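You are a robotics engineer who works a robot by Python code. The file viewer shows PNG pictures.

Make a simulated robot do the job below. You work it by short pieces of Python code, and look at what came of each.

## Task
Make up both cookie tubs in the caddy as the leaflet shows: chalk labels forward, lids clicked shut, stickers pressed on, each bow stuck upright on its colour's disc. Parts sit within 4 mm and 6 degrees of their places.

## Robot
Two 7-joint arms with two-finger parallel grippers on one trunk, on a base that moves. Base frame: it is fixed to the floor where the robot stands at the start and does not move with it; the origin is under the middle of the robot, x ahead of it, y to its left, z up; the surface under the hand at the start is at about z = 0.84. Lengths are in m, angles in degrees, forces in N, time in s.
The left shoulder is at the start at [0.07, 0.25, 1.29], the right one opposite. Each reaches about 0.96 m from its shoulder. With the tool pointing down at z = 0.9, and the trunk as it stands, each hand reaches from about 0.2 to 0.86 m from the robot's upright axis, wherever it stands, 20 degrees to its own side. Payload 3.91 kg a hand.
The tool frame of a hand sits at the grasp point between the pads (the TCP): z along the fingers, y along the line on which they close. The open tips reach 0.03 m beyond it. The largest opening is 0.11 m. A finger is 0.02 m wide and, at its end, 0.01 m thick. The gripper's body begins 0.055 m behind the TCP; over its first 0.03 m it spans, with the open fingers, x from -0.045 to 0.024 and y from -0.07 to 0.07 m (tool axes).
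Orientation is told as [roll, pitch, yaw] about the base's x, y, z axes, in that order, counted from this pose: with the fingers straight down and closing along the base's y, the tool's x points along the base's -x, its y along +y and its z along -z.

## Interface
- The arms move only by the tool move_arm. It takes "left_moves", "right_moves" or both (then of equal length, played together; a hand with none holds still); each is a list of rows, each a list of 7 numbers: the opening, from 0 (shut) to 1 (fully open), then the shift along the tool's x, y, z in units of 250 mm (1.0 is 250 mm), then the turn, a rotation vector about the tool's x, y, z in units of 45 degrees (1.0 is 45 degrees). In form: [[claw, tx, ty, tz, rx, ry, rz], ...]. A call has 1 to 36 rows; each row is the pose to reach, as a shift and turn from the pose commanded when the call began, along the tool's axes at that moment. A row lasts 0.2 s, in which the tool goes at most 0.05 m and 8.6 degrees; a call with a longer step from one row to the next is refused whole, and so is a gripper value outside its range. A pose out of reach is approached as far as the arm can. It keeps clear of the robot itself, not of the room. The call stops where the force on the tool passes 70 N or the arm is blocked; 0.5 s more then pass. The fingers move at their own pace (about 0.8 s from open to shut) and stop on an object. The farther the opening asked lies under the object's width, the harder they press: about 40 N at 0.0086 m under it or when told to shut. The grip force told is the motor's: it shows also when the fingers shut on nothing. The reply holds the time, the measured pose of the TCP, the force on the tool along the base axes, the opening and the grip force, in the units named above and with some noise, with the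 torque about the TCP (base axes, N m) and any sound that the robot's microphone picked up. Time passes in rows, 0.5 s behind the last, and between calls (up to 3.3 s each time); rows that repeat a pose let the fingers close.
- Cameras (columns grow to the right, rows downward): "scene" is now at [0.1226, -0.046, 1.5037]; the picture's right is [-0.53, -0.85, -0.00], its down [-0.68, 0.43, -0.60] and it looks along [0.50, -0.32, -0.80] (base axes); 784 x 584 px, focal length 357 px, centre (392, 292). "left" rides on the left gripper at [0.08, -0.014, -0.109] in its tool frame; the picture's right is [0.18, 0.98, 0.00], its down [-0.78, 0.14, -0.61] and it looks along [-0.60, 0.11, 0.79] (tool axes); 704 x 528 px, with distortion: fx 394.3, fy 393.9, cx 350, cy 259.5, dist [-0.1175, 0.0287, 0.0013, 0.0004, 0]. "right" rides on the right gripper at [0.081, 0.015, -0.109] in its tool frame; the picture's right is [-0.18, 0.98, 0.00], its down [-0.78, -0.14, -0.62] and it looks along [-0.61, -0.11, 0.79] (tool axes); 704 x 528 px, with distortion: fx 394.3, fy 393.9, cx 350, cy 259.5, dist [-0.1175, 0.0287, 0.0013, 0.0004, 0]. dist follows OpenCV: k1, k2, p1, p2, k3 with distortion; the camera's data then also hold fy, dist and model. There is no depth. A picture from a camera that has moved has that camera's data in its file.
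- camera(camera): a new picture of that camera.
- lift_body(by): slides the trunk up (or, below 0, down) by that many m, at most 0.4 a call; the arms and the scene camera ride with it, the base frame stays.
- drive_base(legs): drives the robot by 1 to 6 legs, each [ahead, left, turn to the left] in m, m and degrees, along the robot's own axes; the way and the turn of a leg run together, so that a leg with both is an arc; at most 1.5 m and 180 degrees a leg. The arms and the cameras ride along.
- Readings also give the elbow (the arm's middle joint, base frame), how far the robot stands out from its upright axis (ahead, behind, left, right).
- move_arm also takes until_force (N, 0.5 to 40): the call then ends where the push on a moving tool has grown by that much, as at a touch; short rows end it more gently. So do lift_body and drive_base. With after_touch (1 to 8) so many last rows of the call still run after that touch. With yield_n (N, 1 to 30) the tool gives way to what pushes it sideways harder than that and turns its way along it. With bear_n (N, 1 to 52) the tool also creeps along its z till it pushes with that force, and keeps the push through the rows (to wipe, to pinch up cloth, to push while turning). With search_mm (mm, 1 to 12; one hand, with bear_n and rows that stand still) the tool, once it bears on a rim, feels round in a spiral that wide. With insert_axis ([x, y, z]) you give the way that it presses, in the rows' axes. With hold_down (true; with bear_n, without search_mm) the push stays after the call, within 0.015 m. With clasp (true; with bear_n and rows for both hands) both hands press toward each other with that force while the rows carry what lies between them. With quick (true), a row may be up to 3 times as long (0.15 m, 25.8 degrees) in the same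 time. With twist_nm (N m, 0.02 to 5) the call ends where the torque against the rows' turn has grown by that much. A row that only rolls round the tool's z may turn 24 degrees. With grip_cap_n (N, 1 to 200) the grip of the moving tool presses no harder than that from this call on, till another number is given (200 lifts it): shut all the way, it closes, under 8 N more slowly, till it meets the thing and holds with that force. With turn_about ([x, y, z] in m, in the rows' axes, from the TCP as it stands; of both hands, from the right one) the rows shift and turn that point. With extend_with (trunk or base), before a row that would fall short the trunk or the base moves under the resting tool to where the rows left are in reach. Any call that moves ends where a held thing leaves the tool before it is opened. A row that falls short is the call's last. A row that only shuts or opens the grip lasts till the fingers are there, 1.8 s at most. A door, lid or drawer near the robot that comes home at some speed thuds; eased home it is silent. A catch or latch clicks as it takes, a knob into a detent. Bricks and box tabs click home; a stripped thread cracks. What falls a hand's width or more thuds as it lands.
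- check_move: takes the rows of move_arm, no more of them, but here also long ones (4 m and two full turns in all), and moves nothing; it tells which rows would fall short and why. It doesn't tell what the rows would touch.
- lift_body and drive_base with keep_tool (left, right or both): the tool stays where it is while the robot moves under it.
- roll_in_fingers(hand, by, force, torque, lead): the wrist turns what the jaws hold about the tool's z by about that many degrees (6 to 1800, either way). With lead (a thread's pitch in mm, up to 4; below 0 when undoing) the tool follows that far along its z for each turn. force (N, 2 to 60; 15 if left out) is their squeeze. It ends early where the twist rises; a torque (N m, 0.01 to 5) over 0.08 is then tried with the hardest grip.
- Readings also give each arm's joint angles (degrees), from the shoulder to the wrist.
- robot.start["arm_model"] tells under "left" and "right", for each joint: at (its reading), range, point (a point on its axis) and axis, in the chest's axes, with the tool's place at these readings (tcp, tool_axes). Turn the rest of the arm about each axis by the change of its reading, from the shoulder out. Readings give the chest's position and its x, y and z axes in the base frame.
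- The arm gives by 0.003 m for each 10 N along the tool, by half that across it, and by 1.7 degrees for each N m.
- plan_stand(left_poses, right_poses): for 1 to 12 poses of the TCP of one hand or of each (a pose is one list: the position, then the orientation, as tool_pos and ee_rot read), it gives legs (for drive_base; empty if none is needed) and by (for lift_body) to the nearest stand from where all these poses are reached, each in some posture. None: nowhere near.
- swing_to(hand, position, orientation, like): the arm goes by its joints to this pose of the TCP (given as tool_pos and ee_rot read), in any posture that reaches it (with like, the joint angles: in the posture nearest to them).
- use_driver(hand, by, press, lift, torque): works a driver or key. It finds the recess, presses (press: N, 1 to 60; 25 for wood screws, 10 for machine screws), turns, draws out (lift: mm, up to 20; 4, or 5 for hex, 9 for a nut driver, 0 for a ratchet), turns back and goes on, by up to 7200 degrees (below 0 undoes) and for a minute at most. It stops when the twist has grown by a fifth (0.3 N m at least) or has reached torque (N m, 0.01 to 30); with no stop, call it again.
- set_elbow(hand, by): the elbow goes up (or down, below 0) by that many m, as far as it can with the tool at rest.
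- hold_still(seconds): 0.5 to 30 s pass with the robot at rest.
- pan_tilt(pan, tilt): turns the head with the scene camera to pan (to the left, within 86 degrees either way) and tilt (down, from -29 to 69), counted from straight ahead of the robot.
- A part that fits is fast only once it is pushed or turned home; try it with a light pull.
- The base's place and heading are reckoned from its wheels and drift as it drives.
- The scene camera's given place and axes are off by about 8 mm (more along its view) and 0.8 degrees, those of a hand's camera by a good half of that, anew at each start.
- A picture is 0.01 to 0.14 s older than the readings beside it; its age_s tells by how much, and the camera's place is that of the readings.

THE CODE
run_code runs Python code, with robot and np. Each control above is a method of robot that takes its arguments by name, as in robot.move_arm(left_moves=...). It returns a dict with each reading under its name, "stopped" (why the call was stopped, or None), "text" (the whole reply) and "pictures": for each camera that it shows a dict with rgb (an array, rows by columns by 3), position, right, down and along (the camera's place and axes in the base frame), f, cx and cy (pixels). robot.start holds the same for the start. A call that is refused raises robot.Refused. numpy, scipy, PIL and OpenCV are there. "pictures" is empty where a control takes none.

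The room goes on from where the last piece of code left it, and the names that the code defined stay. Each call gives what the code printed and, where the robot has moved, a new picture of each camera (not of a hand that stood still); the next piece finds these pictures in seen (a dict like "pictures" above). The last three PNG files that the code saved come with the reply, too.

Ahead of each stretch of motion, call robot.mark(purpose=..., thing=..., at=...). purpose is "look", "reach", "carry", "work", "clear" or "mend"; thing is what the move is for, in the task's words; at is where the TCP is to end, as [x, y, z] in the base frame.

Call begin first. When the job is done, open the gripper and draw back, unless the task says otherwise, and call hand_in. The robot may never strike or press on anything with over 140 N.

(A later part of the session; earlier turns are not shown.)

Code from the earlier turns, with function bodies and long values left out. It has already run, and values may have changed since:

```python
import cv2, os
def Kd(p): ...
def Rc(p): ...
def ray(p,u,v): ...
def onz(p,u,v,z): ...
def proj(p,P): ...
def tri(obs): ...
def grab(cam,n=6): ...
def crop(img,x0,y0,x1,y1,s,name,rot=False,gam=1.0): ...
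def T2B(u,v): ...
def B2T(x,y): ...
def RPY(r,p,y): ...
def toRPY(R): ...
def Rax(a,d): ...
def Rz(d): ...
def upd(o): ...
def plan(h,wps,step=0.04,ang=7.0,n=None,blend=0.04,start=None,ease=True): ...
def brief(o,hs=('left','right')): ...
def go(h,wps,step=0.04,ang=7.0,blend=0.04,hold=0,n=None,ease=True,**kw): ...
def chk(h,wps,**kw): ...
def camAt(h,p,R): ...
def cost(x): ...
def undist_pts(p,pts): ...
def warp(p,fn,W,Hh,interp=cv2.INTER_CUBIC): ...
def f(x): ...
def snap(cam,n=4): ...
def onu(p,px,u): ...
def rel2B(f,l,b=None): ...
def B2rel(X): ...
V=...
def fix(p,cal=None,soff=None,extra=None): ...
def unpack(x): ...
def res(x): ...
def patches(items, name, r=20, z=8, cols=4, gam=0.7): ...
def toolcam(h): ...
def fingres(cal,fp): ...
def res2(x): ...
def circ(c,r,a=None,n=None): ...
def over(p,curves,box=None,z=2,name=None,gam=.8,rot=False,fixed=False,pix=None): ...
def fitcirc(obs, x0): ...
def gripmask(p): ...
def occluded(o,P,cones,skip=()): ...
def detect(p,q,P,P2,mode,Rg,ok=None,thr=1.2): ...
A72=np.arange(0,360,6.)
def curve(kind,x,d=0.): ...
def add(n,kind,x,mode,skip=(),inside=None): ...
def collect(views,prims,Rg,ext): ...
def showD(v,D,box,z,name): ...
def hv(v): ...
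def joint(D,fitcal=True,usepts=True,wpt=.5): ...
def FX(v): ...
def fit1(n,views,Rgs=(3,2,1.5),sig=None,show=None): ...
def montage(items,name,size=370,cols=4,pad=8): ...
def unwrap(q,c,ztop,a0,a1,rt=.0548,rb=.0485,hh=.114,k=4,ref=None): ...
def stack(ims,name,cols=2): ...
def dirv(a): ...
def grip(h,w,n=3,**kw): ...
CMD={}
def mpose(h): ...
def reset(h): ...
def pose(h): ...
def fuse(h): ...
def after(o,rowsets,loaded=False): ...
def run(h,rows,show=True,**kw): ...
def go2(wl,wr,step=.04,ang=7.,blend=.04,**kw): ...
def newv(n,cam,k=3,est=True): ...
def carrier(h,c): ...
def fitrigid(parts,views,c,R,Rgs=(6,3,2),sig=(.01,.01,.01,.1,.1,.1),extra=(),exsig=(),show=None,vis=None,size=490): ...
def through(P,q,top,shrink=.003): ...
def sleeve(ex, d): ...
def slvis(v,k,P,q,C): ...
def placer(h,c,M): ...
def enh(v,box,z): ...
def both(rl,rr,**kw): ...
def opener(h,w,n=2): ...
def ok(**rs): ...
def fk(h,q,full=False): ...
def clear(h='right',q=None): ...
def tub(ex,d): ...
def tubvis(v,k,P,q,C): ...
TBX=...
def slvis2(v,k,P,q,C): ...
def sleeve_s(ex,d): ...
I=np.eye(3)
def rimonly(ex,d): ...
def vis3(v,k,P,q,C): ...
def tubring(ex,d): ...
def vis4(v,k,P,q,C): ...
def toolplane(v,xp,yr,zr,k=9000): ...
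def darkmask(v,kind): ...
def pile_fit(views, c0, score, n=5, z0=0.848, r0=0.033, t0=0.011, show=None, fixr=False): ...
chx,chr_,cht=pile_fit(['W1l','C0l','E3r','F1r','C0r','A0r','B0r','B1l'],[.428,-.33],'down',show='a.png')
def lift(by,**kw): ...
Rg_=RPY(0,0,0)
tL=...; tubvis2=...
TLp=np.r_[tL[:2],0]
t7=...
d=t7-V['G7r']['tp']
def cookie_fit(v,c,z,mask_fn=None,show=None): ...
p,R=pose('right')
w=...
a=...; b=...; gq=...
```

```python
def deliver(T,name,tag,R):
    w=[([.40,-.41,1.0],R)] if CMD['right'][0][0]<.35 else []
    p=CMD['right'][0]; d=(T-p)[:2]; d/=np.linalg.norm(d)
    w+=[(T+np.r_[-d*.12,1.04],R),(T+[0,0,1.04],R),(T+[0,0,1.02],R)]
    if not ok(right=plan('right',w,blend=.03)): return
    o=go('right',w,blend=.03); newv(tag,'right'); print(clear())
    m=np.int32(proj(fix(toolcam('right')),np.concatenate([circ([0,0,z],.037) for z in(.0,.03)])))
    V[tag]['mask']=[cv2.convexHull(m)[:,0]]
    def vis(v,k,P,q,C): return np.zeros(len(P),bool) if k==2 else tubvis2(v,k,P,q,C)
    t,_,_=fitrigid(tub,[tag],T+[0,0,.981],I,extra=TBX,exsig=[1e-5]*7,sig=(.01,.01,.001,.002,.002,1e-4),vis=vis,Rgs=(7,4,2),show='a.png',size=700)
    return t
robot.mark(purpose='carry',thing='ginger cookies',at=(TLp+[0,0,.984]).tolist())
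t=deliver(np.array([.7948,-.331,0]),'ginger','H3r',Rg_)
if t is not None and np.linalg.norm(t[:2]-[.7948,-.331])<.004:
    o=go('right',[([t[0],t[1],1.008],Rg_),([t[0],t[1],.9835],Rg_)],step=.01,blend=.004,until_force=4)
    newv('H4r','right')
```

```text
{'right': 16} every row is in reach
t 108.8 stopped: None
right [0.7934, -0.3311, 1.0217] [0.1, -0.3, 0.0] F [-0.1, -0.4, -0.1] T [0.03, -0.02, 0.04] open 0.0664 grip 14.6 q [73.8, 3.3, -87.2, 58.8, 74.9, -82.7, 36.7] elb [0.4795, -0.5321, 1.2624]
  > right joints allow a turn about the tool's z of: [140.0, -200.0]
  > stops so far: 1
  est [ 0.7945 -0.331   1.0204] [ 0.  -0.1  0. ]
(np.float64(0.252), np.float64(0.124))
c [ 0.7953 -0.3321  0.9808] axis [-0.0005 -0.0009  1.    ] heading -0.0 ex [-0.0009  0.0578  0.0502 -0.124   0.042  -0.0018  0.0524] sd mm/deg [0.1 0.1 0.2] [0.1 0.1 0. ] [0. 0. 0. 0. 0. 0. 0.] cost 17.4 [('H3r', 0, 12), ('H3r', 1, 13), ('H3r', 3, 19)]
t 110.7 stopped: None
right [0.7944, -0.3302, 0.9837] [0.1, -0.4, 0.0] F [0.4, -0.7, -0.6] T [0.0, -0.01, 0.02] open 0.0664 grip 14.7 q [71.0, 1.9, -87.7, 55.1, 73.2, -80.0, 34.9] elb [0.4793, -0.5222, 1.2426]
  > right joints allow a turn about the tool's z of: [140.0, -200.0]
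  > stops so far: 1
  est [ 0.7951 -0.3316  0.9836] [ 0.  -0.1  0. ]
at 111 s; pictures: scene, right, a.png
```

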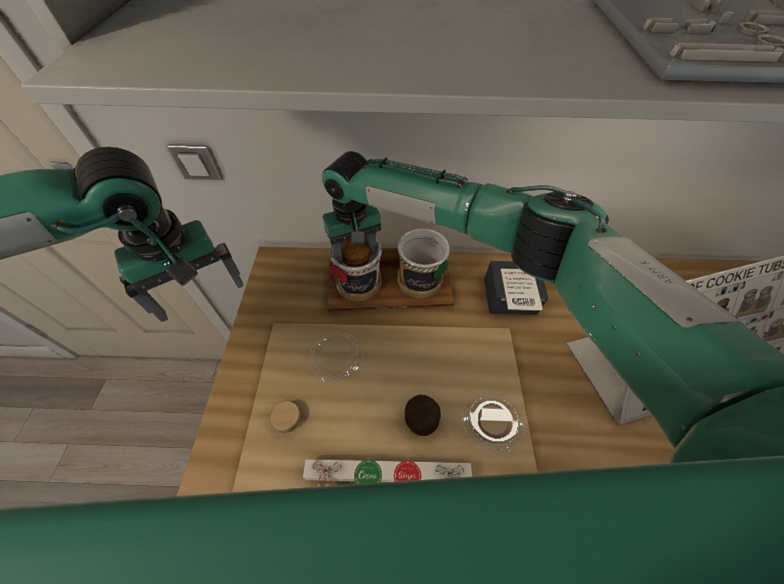

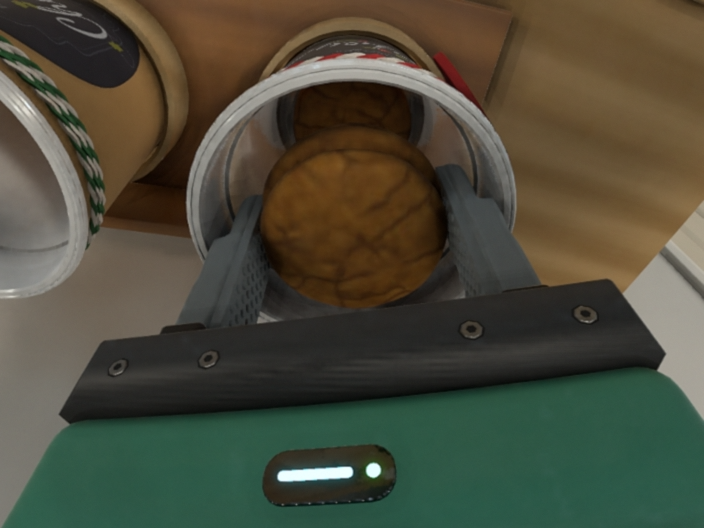

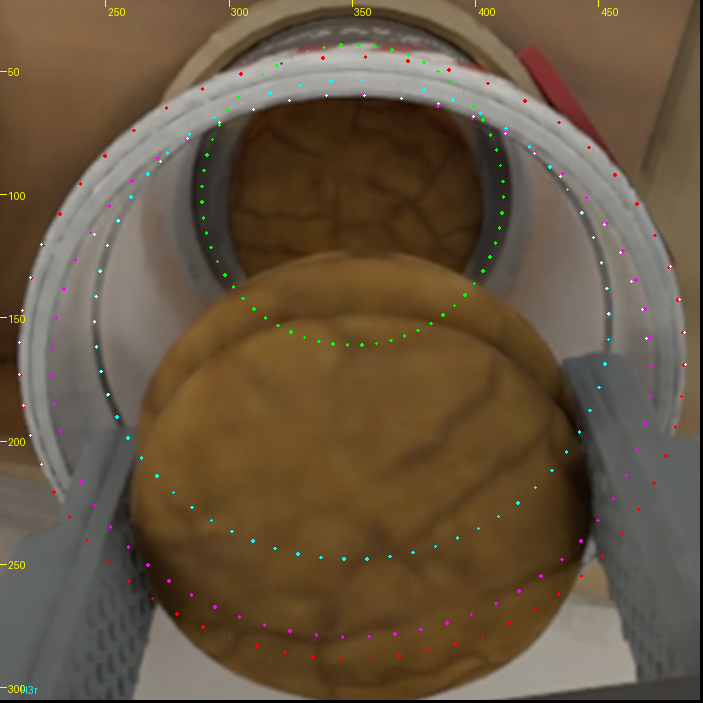

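```python
o=grip('right',.0715,2)
robot.mark(purpose='clear',thing='ginger cookies',at=[.79,-.331,1.04])
p,R=pose('right'); o=go('right',[(p+[0,0,.055],Rg_)],step=.03); newv('H5r','right')
t,_,_=fitrigid(tub,['H5r'],[.795,-.3315,.981],I,extra=TBX,exsig=[1e-5]*7,sig=(.01,.01,.001,.002,.002,1e-4),vis=lambda v,k,P,q,C: np.zeros(len(P),bool) if k==2 else tubvis2(v,k,P,q,C),Rgs=(7,4,2))
over(V['H5r'],[circ([t[0],t[1],.86+z],.034) for z in(.045,)]+[circ(t,.0524)],(220,20,490,280),4,'a.png',gam=.55);
```

```text
t 111.5 stopped: None
right [0.7946, -0.33, 0.9836] [0.1, -0.4, 0.1] F [-0.3, -0.8, 0.0] T [0.0, 0.0, 0.01] open 0.0717 grip 0.0 q [71.0, 1.8, -87.7, 54.9, 73.2, -80.0, 34.8] elb [0.478, -0.5262, 1.243]
  > right joints allow a turn about the tool's z of: [140.0, -200.0]
  > stops so far: 1
  est [ 0.795  -0.3312  0.9836] [ 0.  -0.2  0. ]
t 112.6 stopped: None
right [0.7958, -0.3315, 1.039] [0.1, -0.4, 0.0] F [0.2, 1.0, -1.0] T [-0.01, 0.01, -0.01] open 0.0717 grip 0.0 q [75.2, 3.6, -86.6, 59.6, 75.7, -84.1, 36.9] elb [0.4849, -0.5377, 1.2715]
  > right joints allow a turn about the tool's z of: [140.0, -200.0]
  > stops so far: 1
  est [ 0.7952 -0.3313  1.0387] [ 0.  -0.1  0. ]
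c [ 0.7946 -0.3314  0.9806] axis [ 0.0009 -0.0003  1.    ] heading 0.0 ex [-0.0009  0.0578  0.0502 -0.124   0.042  -0.0018  0.0524] sd mm/deg [0.1 0.1 0.2] [0.1 0.1 0. ] [0. 0. 0. 0. 0. 0. 0.] cost 18.4 [('H5r', 0, 28), ('H5r', 1, 39), ('H5r', 3, 22)]
at 113 s; pictures: scene, right, a.png
```

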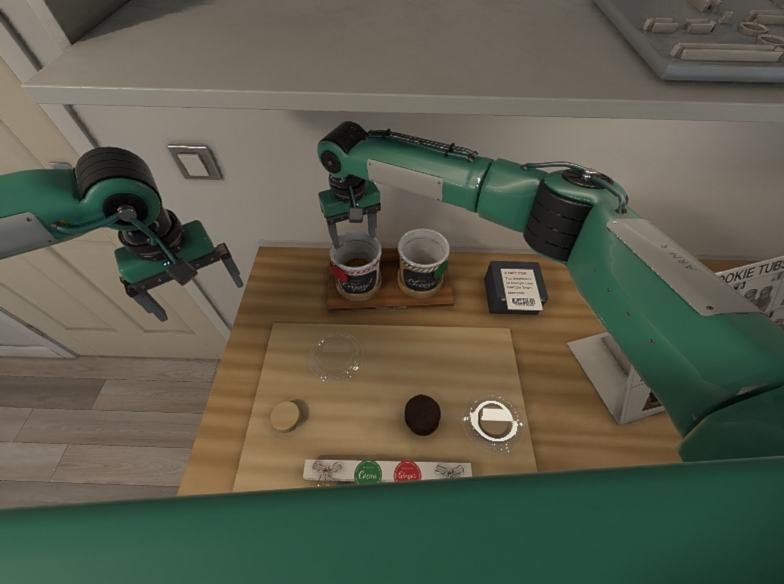

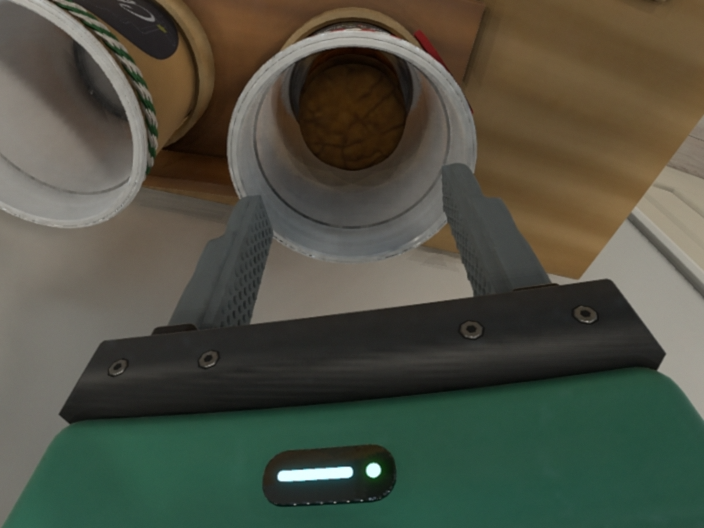

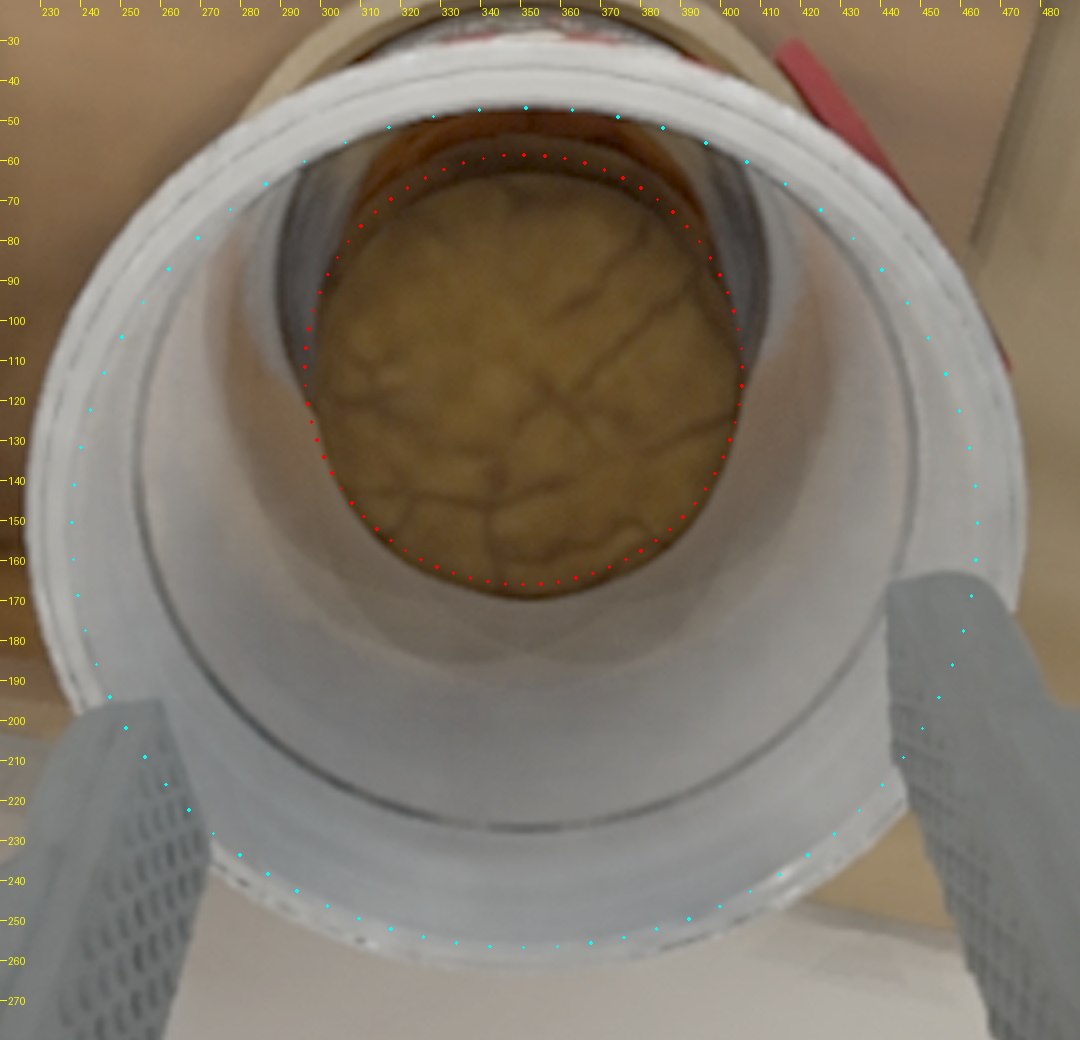

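```python
cq=np.r_[chx.mean(0),0]; Rc_=RPY(0,0,-10)
robot.mark(purpose='reach',thing='cocoa cookies',at=(cq+[0,0,.9095]).tolist())
w=[([.68,-.331,1.035],RPY(0,0,-3),.084),(cq+[.02,0,.975],Rc_,.084),(cq+[0,0,.938],Rc_,.084)]
if ok(right=plan('right',w,blend=.03)):
    o=go('right',w,blend=.03); newv('J0r','right')
    cx5,_,_=pile_fit(['J0r','W1l','C0l','F1r','C0r'],cq[:2],'down',r0=.034,t0=.01,z0=.8488,fixr=True,show='b.png')
    c2=np.r_[cx5[3:].mean(0),0]; print(c2)
    if np.linalg.norm(c2-cq)<.004:
        o=go('right',[(c2+[0,0,.9098],Rc_,.08)],step=.02,show=False)
        o=grip('right',0,1,grip_cap_n=17); newv('J1r','right')
        robot.mark(purpose='carry',thing='cocoa cookies',at=[.742,-.478,.984])
        o=go('right',[(c2+[.002,0,.935],Rc_),(c2+[.03,-.014,.96],Rc_)],step=.025,blend=.01); newv('J2r','right')
        a=over(FX('J1r'),[],(220,0,490,330),2.7,fixed=True,gam=.45); b=over(FX('J2r'),[],(220,0,490,330),2.7,fixed=True,gam=.45); stack([a,b],'a.png')
```

```text
{'right': 12} every row is in reach
t 115.4 stopped: None
right [0.4294, -0.3336, 0.9393] [0.0, 0.2, -10.1] F [0.3, 0.8, 0.4] T [0.0, -0.01, 0.0] open 0.0837 grip 0.1 q [58.0, 32.4, -100.9, 124.2, 51.6, -83.6, 87.3] elb [0.3314, -0.6889, 1.1836]
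  > right joints allow a turn about the tool's z of: [120.0, -290.0]
  > stops so far: 1
  est [ 0.4288 -0.3333  0.9383] [  0.   0. -10.]
mean [ 0.4287 -0.3328] r 0.034026842550083 t 0.009977751656531753 
 [[-1.2, -3.0], [0.9, 0.7], [-1.4, 0.7], [1.1, -0.4], [0.7, 1.9]]
[ 0.4296 -0.332   0.    ]
t 118.0 stopped: None
right [0.4285, -0.3309, 0.9113] [-0.1, 0.2, -10.0] F [0.3, 0.9, 2.2] T [0.03, -0.03, 0.0] open 0.0665 grip 14.2 q [56.4, 31.6, -102.7, 121.2, 49.4, -81.2, 86.8] elb [0.3289, -0.6816, 1.1697]
  > right joints allow a turn about the tool's z of: [160.0, -290.0]
  > stops so far: 1
  est [ 0.429  -0.3316  0.9104] [ -0.1   0.1 -10. ]
t 119.5 stopped: None
right [0.4595, -0.3462, 0.9596] [-0.1, 0.4, -10.0] F [0.1, 0.3, -0.8] T [0.02, 0.01, 0.02] open 0.0665 grip 14.3 q [61.2, 32.9, -98.0, 122.6, 56.7, -84.2, 83.8] elb [0.3355, -0.6954, 1.2039]
  > right joints allow a turn about the tool's z of: [120.0, -280.0]
  > stops so far: 1
  est [ 0.4595 -0.3461  0.9599] [ -0.    0.1 -10. ]
at 119 s; pictures: scene, right, b.png, a.png
```

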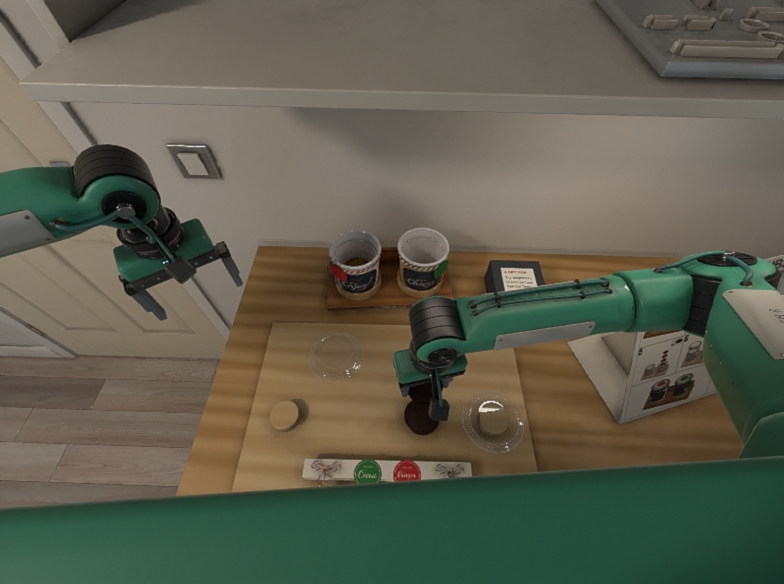

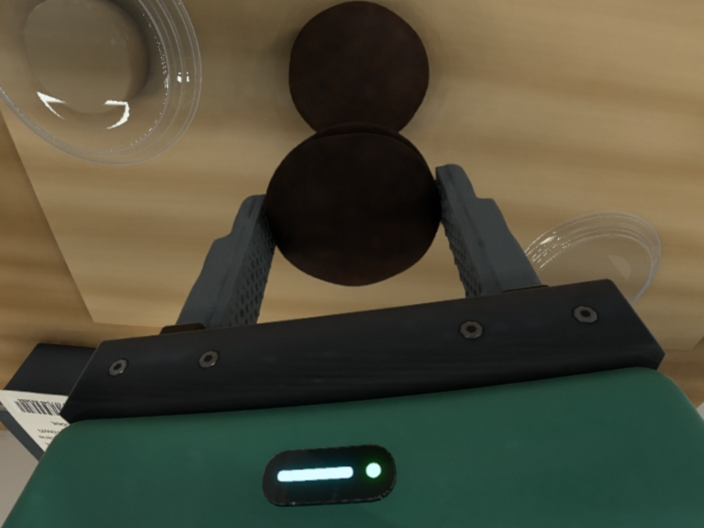

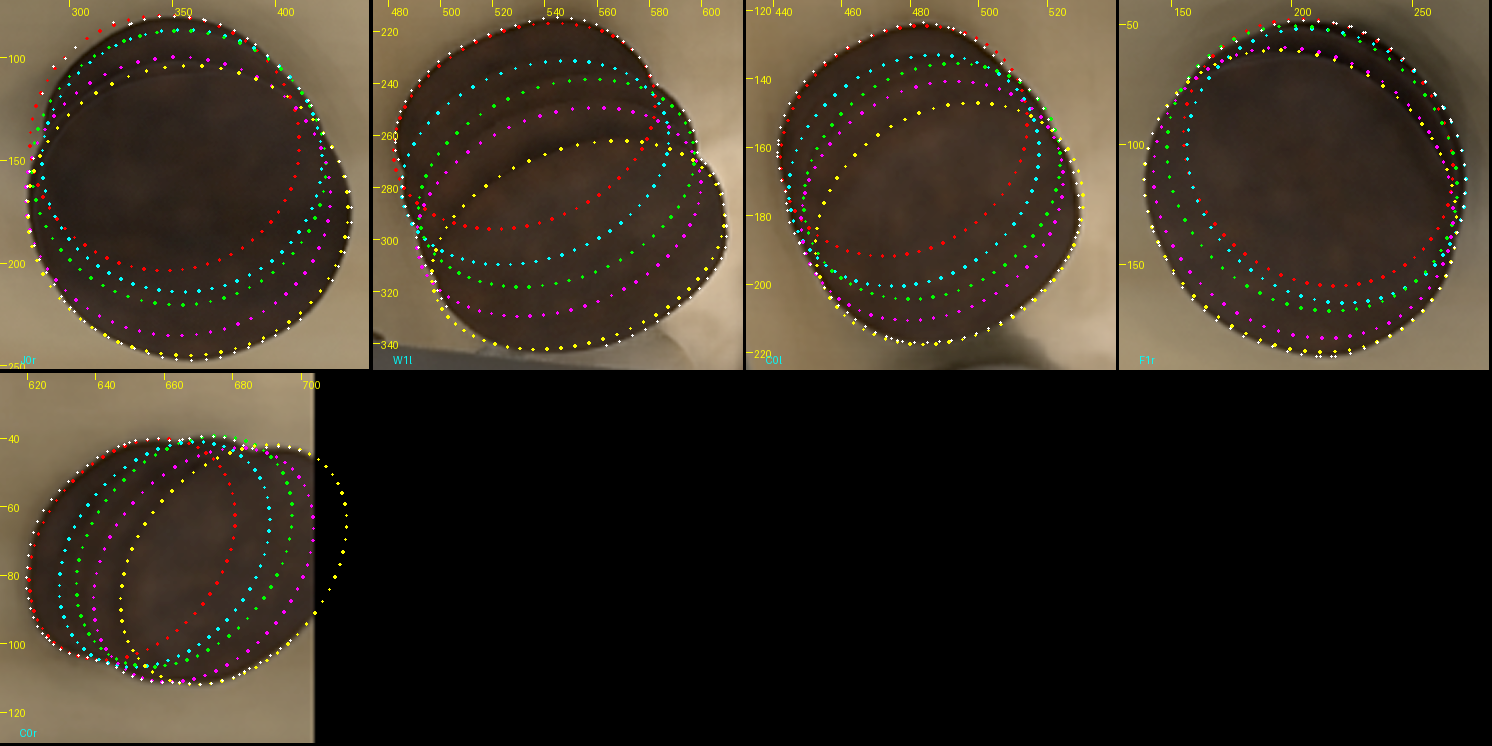

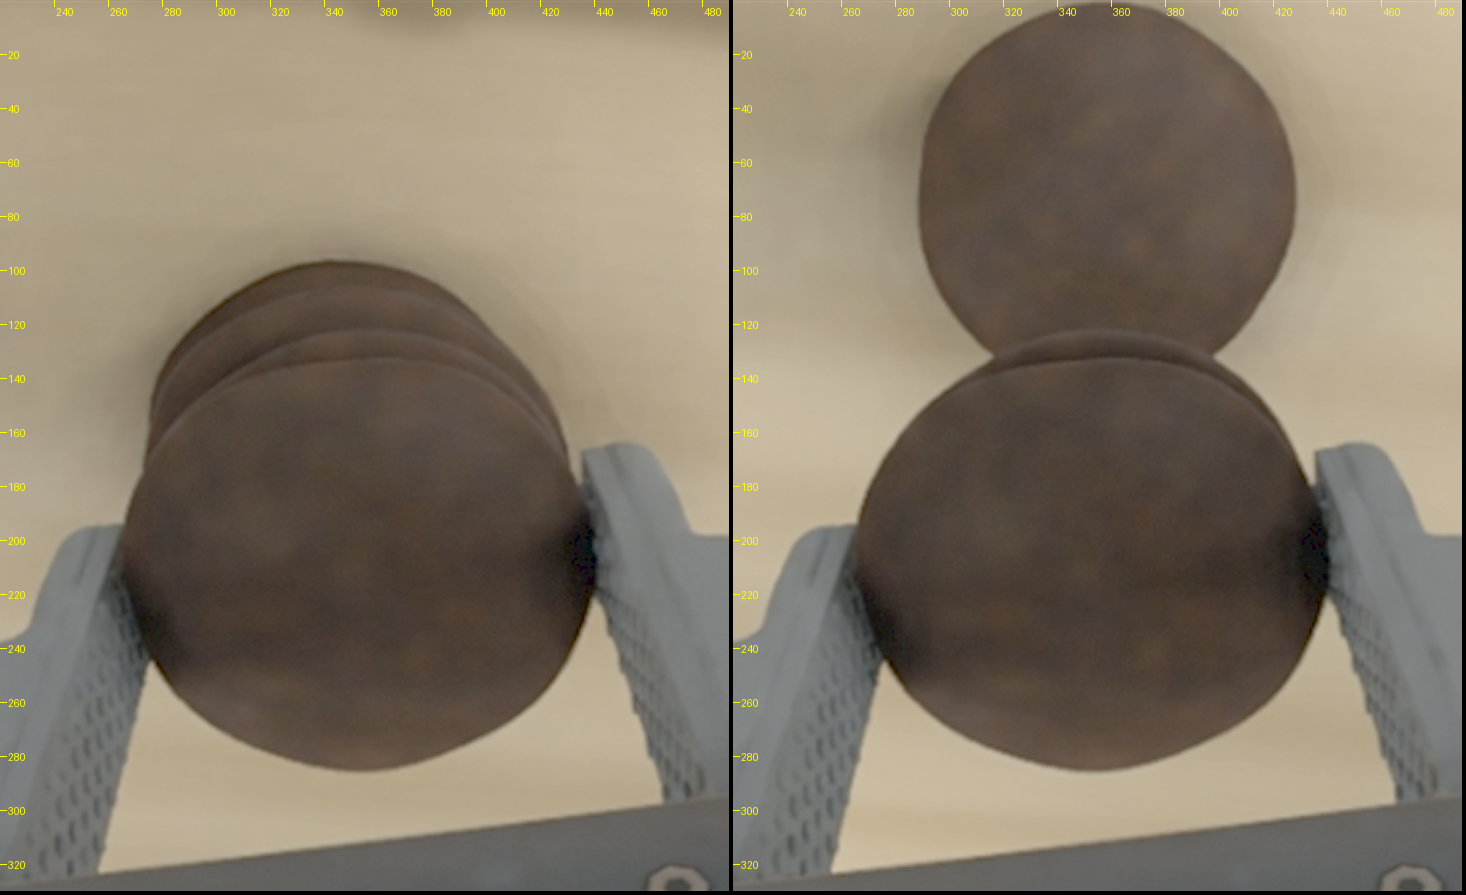

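```python
TRp=np.array([.7422,-.478,0])
robot.mark(purpose='carry',thing='cocoa cookies',at=(TRp+[0,0,.984]).tolist())
t=deliver(TRp,'cocoa','J3r',Rc_)
if t is not None and np.linalg.norm(t[:2]-TRp[:2])<.004:
    o=go('right',[([t[0],t[1],1.008],Rc_),([t[0],t[1],.9835],Rc_)],step=.01,blend=.004,until_force=4)
    newv('J4r','right')
    if o['right_tool_pos'][2]<.987:
        o=grip('right',.0712,2); newv('J5r','right')
        over(V['J5r'],[circ([t[0],t[1],.86+z],.034) for z in(.015,)]+[circ(t,.0524)],(180,40,530,320),3,'b.png',gam=.5)
```

```text
{'right': 11} every row is in reach
t 122.1 stopped: None
right [0.7424, -0.4793, 1.0223] [-0.2, -0.2, -9.8] F [-0.2, 0.3, -1.0] T [0.01, -0.01, 0.0] open 0.0665 grip 14.0 q [74.6, 22.7, -87.9, 73.3, 77.1, -82.1, 41.7] elb [0.4166, -0.6536, 1.2678]
  > right joints allow a turn about the tool's z of: [130.0, -210.0]
  > stops so far: 1
  est [ 0.7422 -0.4783  1.0206] [ -0.   -0.1 -10. ]
(np.float64(0.178), np.float64(0.118))
c [ 0.7426 -0.4776  0.9808] axis [-0.0011  0.0002  1.    ] heading 0.0 ex [-0.0009  0.0578  0.0502 -0.124   0.042  -0.0018  0.0524] sd mm/deg [0.1 0.1 0.2] [0.1 0.1 0. ] [0. 0. 0. 0. 0. 0. 0.] cost 22.6 [('J3r', 0, 12), ('J3r', 1, 13), ('J3r', 3, 19)]
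t 124.2 stopped: None
right [0.7426, -0.4786, 0.9834] [0.2, 0.1, -10.1] F [-0.2, 0.2, -0.6] T [-0.01, -0.01, 0.0] open 0.0665 grip 14.6 q [71.7, 21.8, -88.9, 70.6, 75.7, -78.7, 40.5] elb [0.4148, -0.6439, 1.2513]
  > right joints allow a turn about the tool's z of: [130.0, -210.0]
  > stops so far: 1
  est [ 0.7426 -0.4778  0.9835] [  0.1   0.  -10. ]
t 125.9 stopped: None
right [0.7433, -0.4782, 0.9838] [0.1, 0.2, -9.9] F [0.1, 0.6, -0.6] T [0.0, -0.01, -0.02] open 0.0715 grip 0.1 q [71.7, 21.6, -88.9, 70.2, 75.8, -78.9, 40.4] elb [0.4162, -0.6457, 1.2511]
  > right joints allow a turn about the tool's z of: [130.0, -210.0]
  > heard: thud
  > stops so far: 1
  est [ 0.7428 -0.4779  0.9836] [  0.1   0.1 -10. ]
at 126 s; pictures: scene, right, a.png, b.png
```

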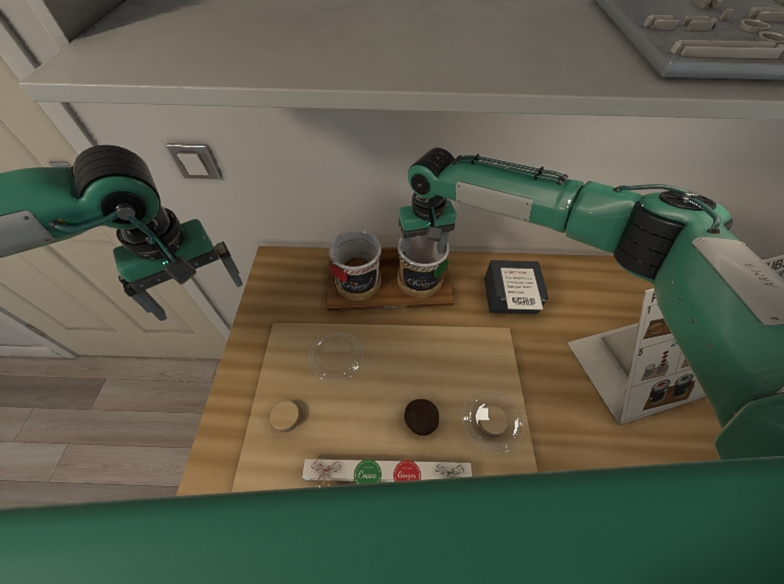

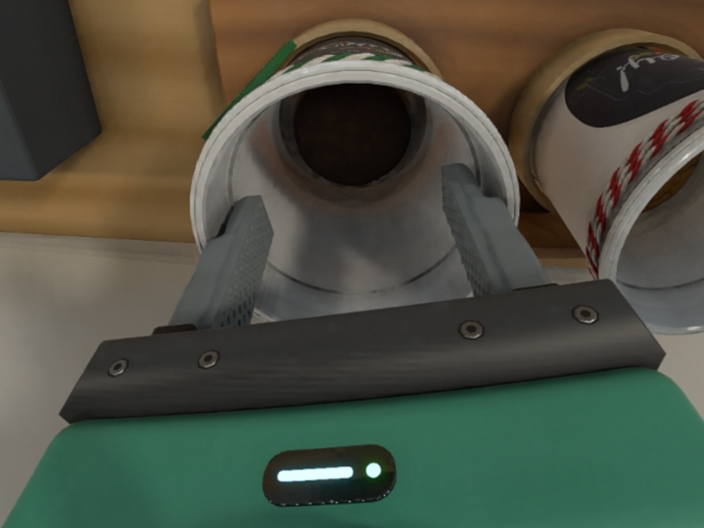

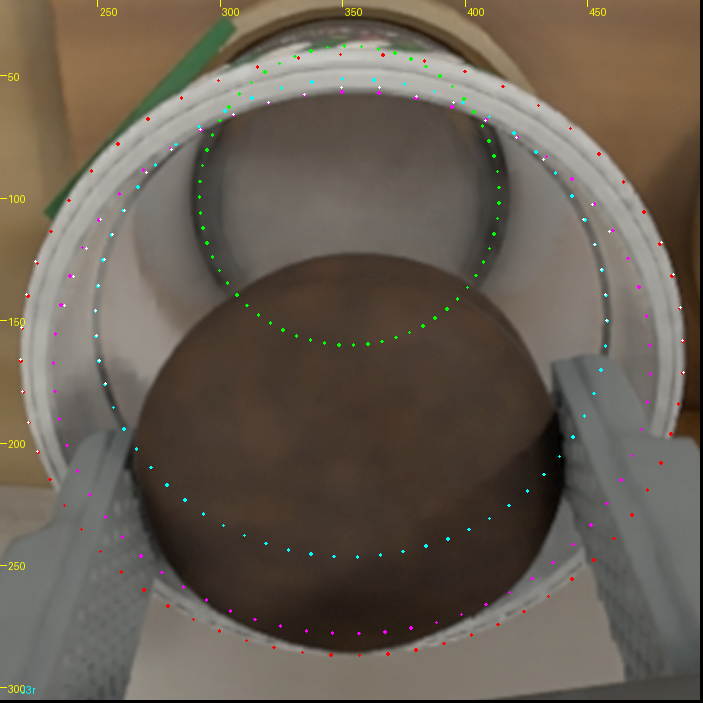

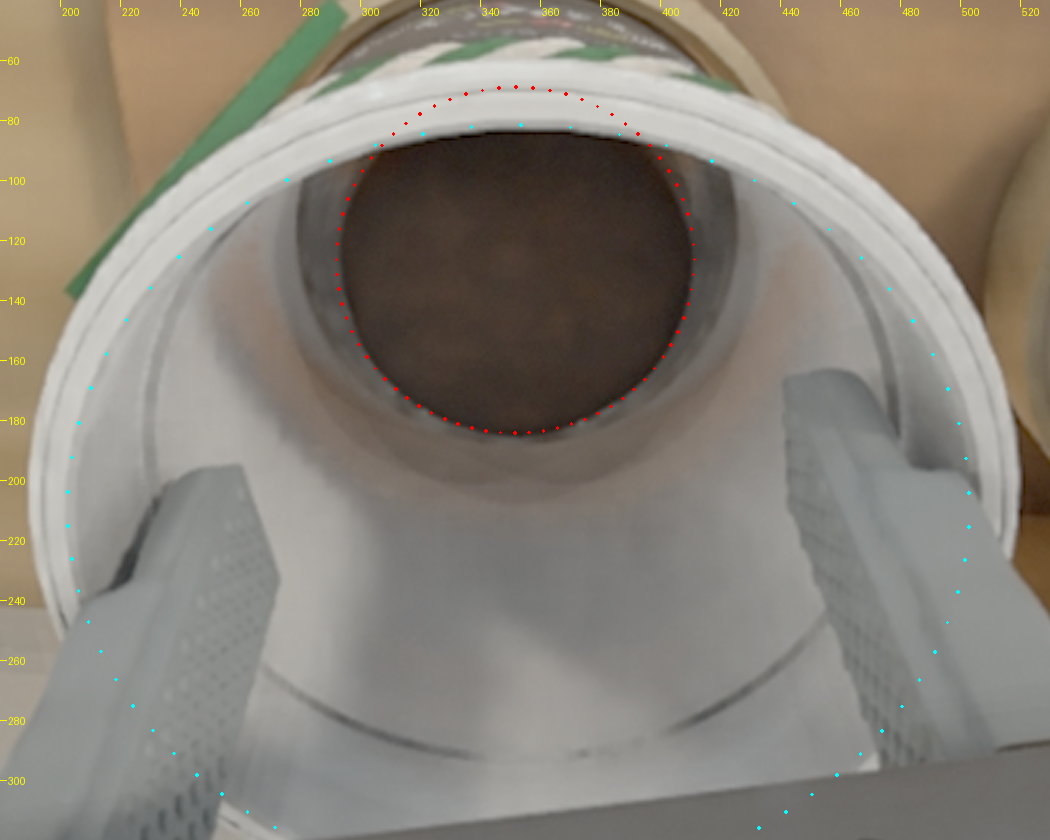

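```python
cq=np.r_[cx5[:3].mean(0),0]; p,R=pose('right')
robot.mark(purpose='reach',thing='cocoa cookies',at=(cq+[0,0,.8802]).tolist())
w=[(p+[0,0,.055],Rc_,.0712),([.63,-.425,1.03],Rc_,.084),(cq+[.015,-.007,.96],Rc_,.084),(cq+[0,0,.917],Rc_,.084)]
if ok(right=plan('right',w,blend=.025)):
    o=go('right',w,blend=.025); newv('K0r','right'); print(clear())
    cx3,_,_=pile_fit(['K0r','J2r'][:1],cq[:2],'down',n=3,r0=.034,t0=.01,z0=.8488,fixr=True,show='b.png')
    c2=(np.r_[cx3.mean(0),0]+cq)/2; print(c2)
    if np.linalg.norm(c2-cq)<.003 and clear()[0]>.1:
        o=go('right',[(c2+[0,0,.8802],Rc_,.08)],step=.02,show=False)
        o=grip('right',0,1,grip_cap_n=17); newv('K1r','right'); print(clear())
        robot.mark(purpose='carry',thing='cocoa cookies',at=[.742,-.478,.984])
        o=go('right',[(c2+[.002,0,.91],Rc_),(c2+[.03,-.014,.945],Rc_)],step=.025,blend=.01); newv('K2r','right')
        a=over(FX('K1r'),[],(220,0,490,330),2.7,fixed=True,gam=.45); b=over(FX('K2r'),[],(220,0,490,330),2.7,fixed=True,gam=.45); stack([a,b],'a.png')
```

```text
{'right': 13} every row is in reach
t 129.0 stopped: None
right [0.4272, -0.3323, 0.9169] [-0.1, -0.1, -10.0] F [0.1, 0.6, 0.3] T [0.01, 0.01, -0.01] open 0.0836 grip 0.1 q [56.7, 31.8, -102.6, 122.0, 49.2, -81.6, 87.2] elb [0.3261, -0.6834, 1.1759]
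  > right joints allow a turn about the tool's z of: [160.0, -290.0]
  > stops so far: 1
  est [ 0.4279 -0.333   0.917 ] [ -0.  -0. -10.]
(np.float64(0.116), np.float64(0.227))
mean [ 0.4284 -0.3342] r 0.03399515759048706 t 0.009451480818199817 
 [[-0.0, -1.2], [0.3, 0.1], [-0.3, 1.1]]
[ 0.4283 -0.3338  0.    ]
t 132.9 stopped: None
right [0.429, -0.3336, 0.8791] [0.0, 0.0, -9.9] F [-0.1, 0.8, 0.3] T [0.0, 0.01, 0.01] open 0.0677 grip 14.2 q [54.3, 31.1, -104.5, 117.4, 46.4, -77.9, 85.8] elb [0.3225, -0.6775, 1.1617]
  > right joints allow a turn about the tool's z of: [160.0, -290.0]
  > stops so far: 1
  est [ 0.4286 -0.3337  0.8797] [  0.   -0.1 -10. ]
(np.float64(0.113), np.float64(0.24))
t 134.2 stopped: None
right [0.4584, -0.3478, 0.9455] [0.0, 0.0, -9.9] F [0.0, -0.4, -1.5] T [0.02, -0.05, 0.03] open 0.0677 grip 14.7 q [60.8, 32.8, -99.9, 121.3, 55.1, -82.0, 83.7] elb [0.3365, -0.693, 1.201]
  > right joints allow a turn about the tool's z of: [130.0, -280.0]
  > stops so far: 1
  est [ 0.4583 -0.3478  0.9451] [  0.   0. -10.]
at 134 s; pictures: scene, right, b.png, a.png
```

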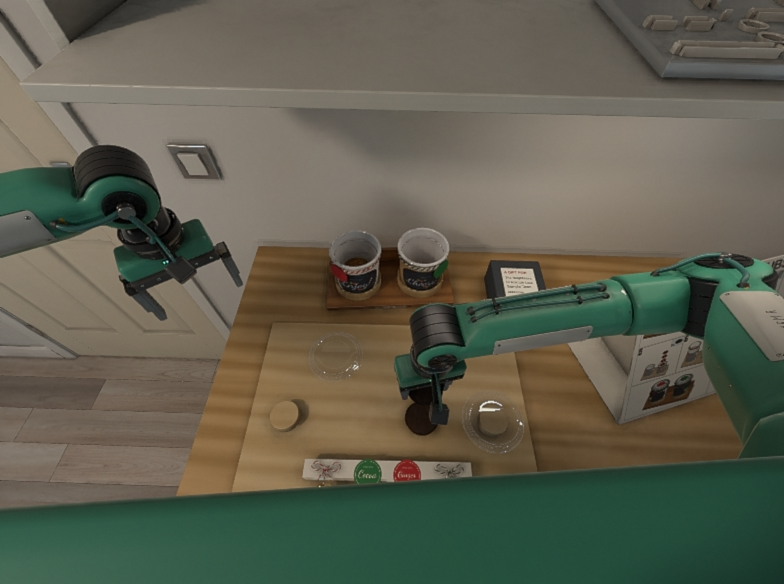

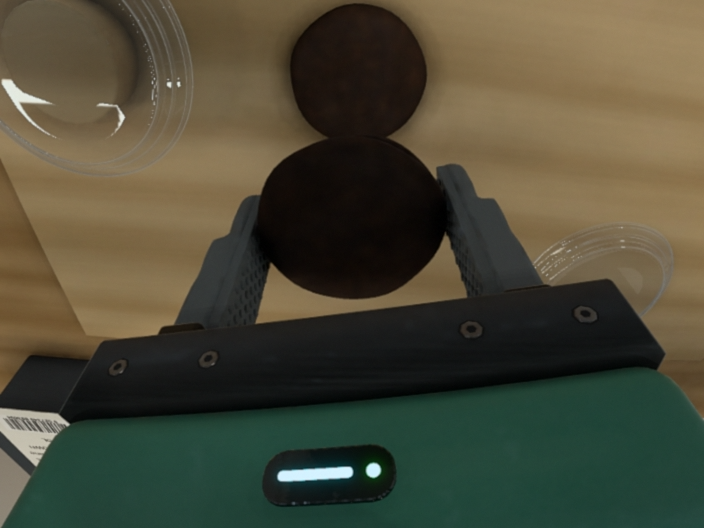

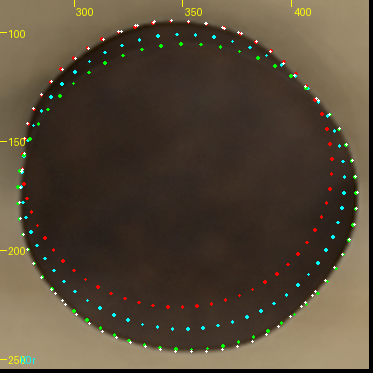

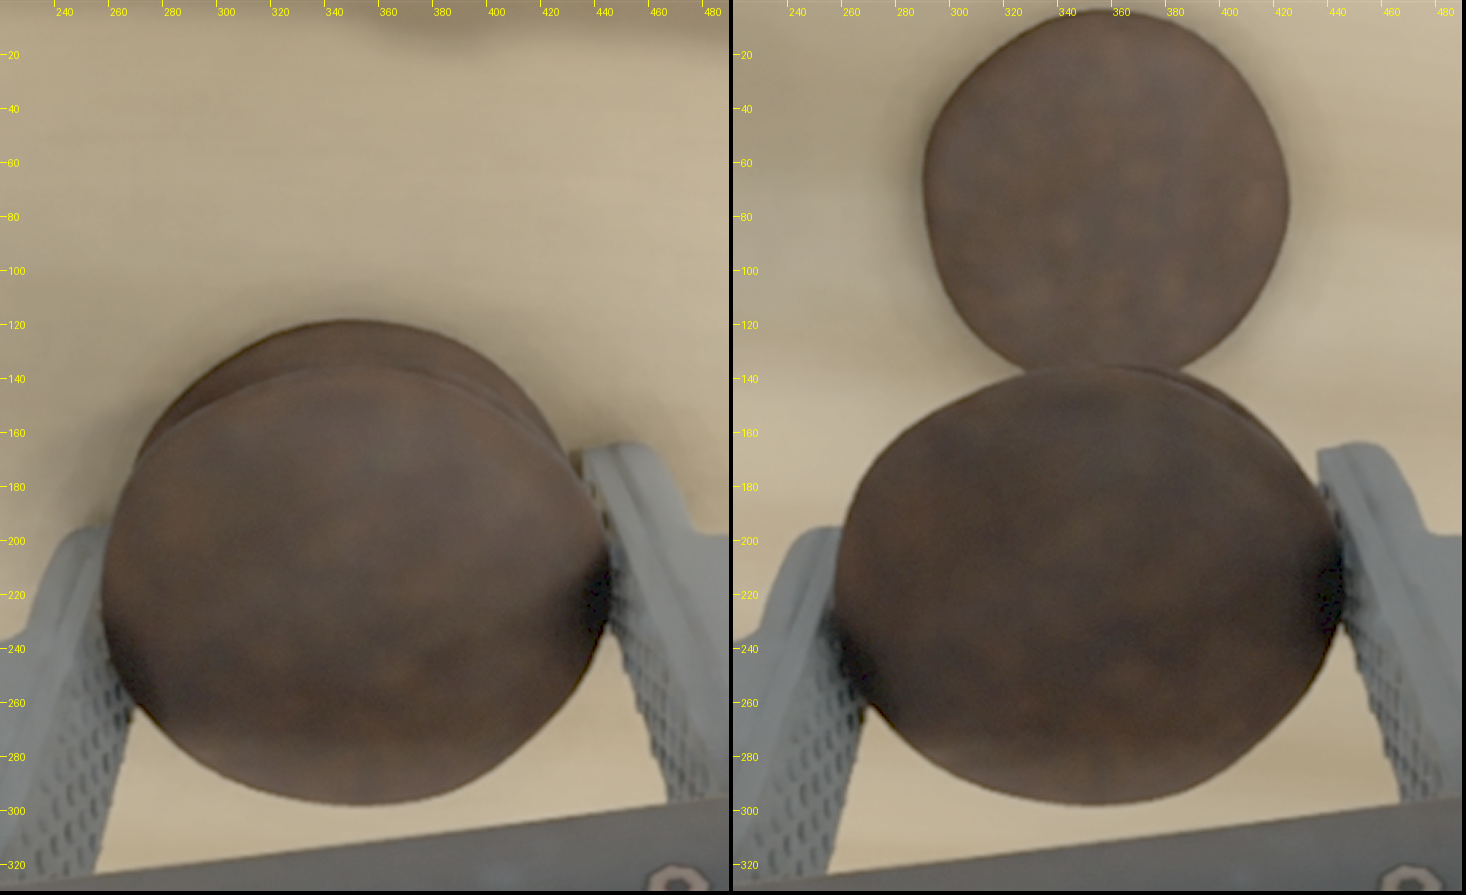

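```python
cl=cookie_fit('K2r',c2,.854,mask_fn=lambda v,k,P,q,C:proj(q,P)[:,1]<128)
robot.mark(purpose='carry',thing='cocoa cookies',at=(TRp+[0,0,.984]).tolist())
t=deliver(TRp,'cocoa','K3r',Rc_)
if t is not None and np.linalg.norm(t[:2]-TRp[:2])<.004:
    o=go('right',[([t[0],t[1],1.008],Rc_),([t[0],t[1],.9828],Rc_)],step=.01,blend=.004,until_force=4)
    if o['right_tool_pos'][2]<.987:
        o=grip('right',.0718,2); newv('K5r','right')
        over(V['K5r'],[circ([t[0],t[1],.86+z],.034) for z in(.035,)]+[circ(t,.0524)],(180,40,530,320),3,'b.png',gam=.5)
```

```text
c [ 0.4288 -0.3342  0.8532] axis [0. 0. 1.] heading -0.0 ex [] sd mm/deg [0.1 0.1 0.4] [0. 0. 0.] [] cost 15.8 [('K2r', 0, 45)]
{'right': 11} every row is in reach
t 136.8 stopped: None
right [0.7416, -0.4793, 1.019] [0.0, -0.1, -9.9] F [0.9, -0.2, -0.3] T [-0.02, 0.0, 0.02] open 0.0676 grip 14.4 q [74.5, 22.9, -88.1, 73.4, 77.2, -81.8, 41.7] elb [0.4149, -0.6527, 1.267]
  > right joints allow a turn about the tool's z of: [130.0, -210.0]
  > stops so far: 1
  est [ 0.7421 -0.4783  1.0198] [  0.  -0. -10.]
(np.float64(0.178), np.float64(0.117))
c [ 0.743  -0.4775  0.9815] axis [-0.0008 -0.      1.    ] heading -0.0 ex [-0.0009  0.0578  0.0502 -0.124   0.042  -0.0018  0.0524] sd mm/deg [0.1 0.1 0.2] [0.1 0.1 0. ] [0. 0. 0. 0. 0. 0. 0.] cost 16.2 [('K3r', 0, 12), ('K3r', 1, 12), ('K3r', 3, 22)]
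t 138.9 stopped: None
right [0.7427, -0.4781, 0.9822] [0.0, 0.0, -9.9] F [0.5, -0.1, -0.9] T [0.02, -0.02, 0.0] open 0.0676 grip 14.6 q [71.8, 21.4, -89.4, 70.1, 75.8, -78.4, 40.6] elb [0.4186, -0.6418, 1.2537]
  > right joints allow a turn about the tool's z of: [130.0, -210.0]
  > stops so far: 1
  est [ 0.7429 -0.4777  0.9826] [  0.   0. -10.]
t 139.9 stopped: None
right [0.7429, -0.4784, 0.9822] [0.0, 0.0, -10.3] F [-0.1, 0.1, -0.1] T [-0.01, -0.01, 0.05] open 0.0717 grip 0.1 q [71.8, 21.3, -89.4, 69.9, 75.8, -78.6, 40.8] elb [0.4186, -0.6418, 1.2537]
  > right joints allow a turn about the tool's z of: [130.0, -210.0]
  > stops so far: 1
  est [ 0.7429 -0.4778  0.9825] [  0.    0.  -10.1]
at 140 s; pictures: scene, right, a.png, b.png
```

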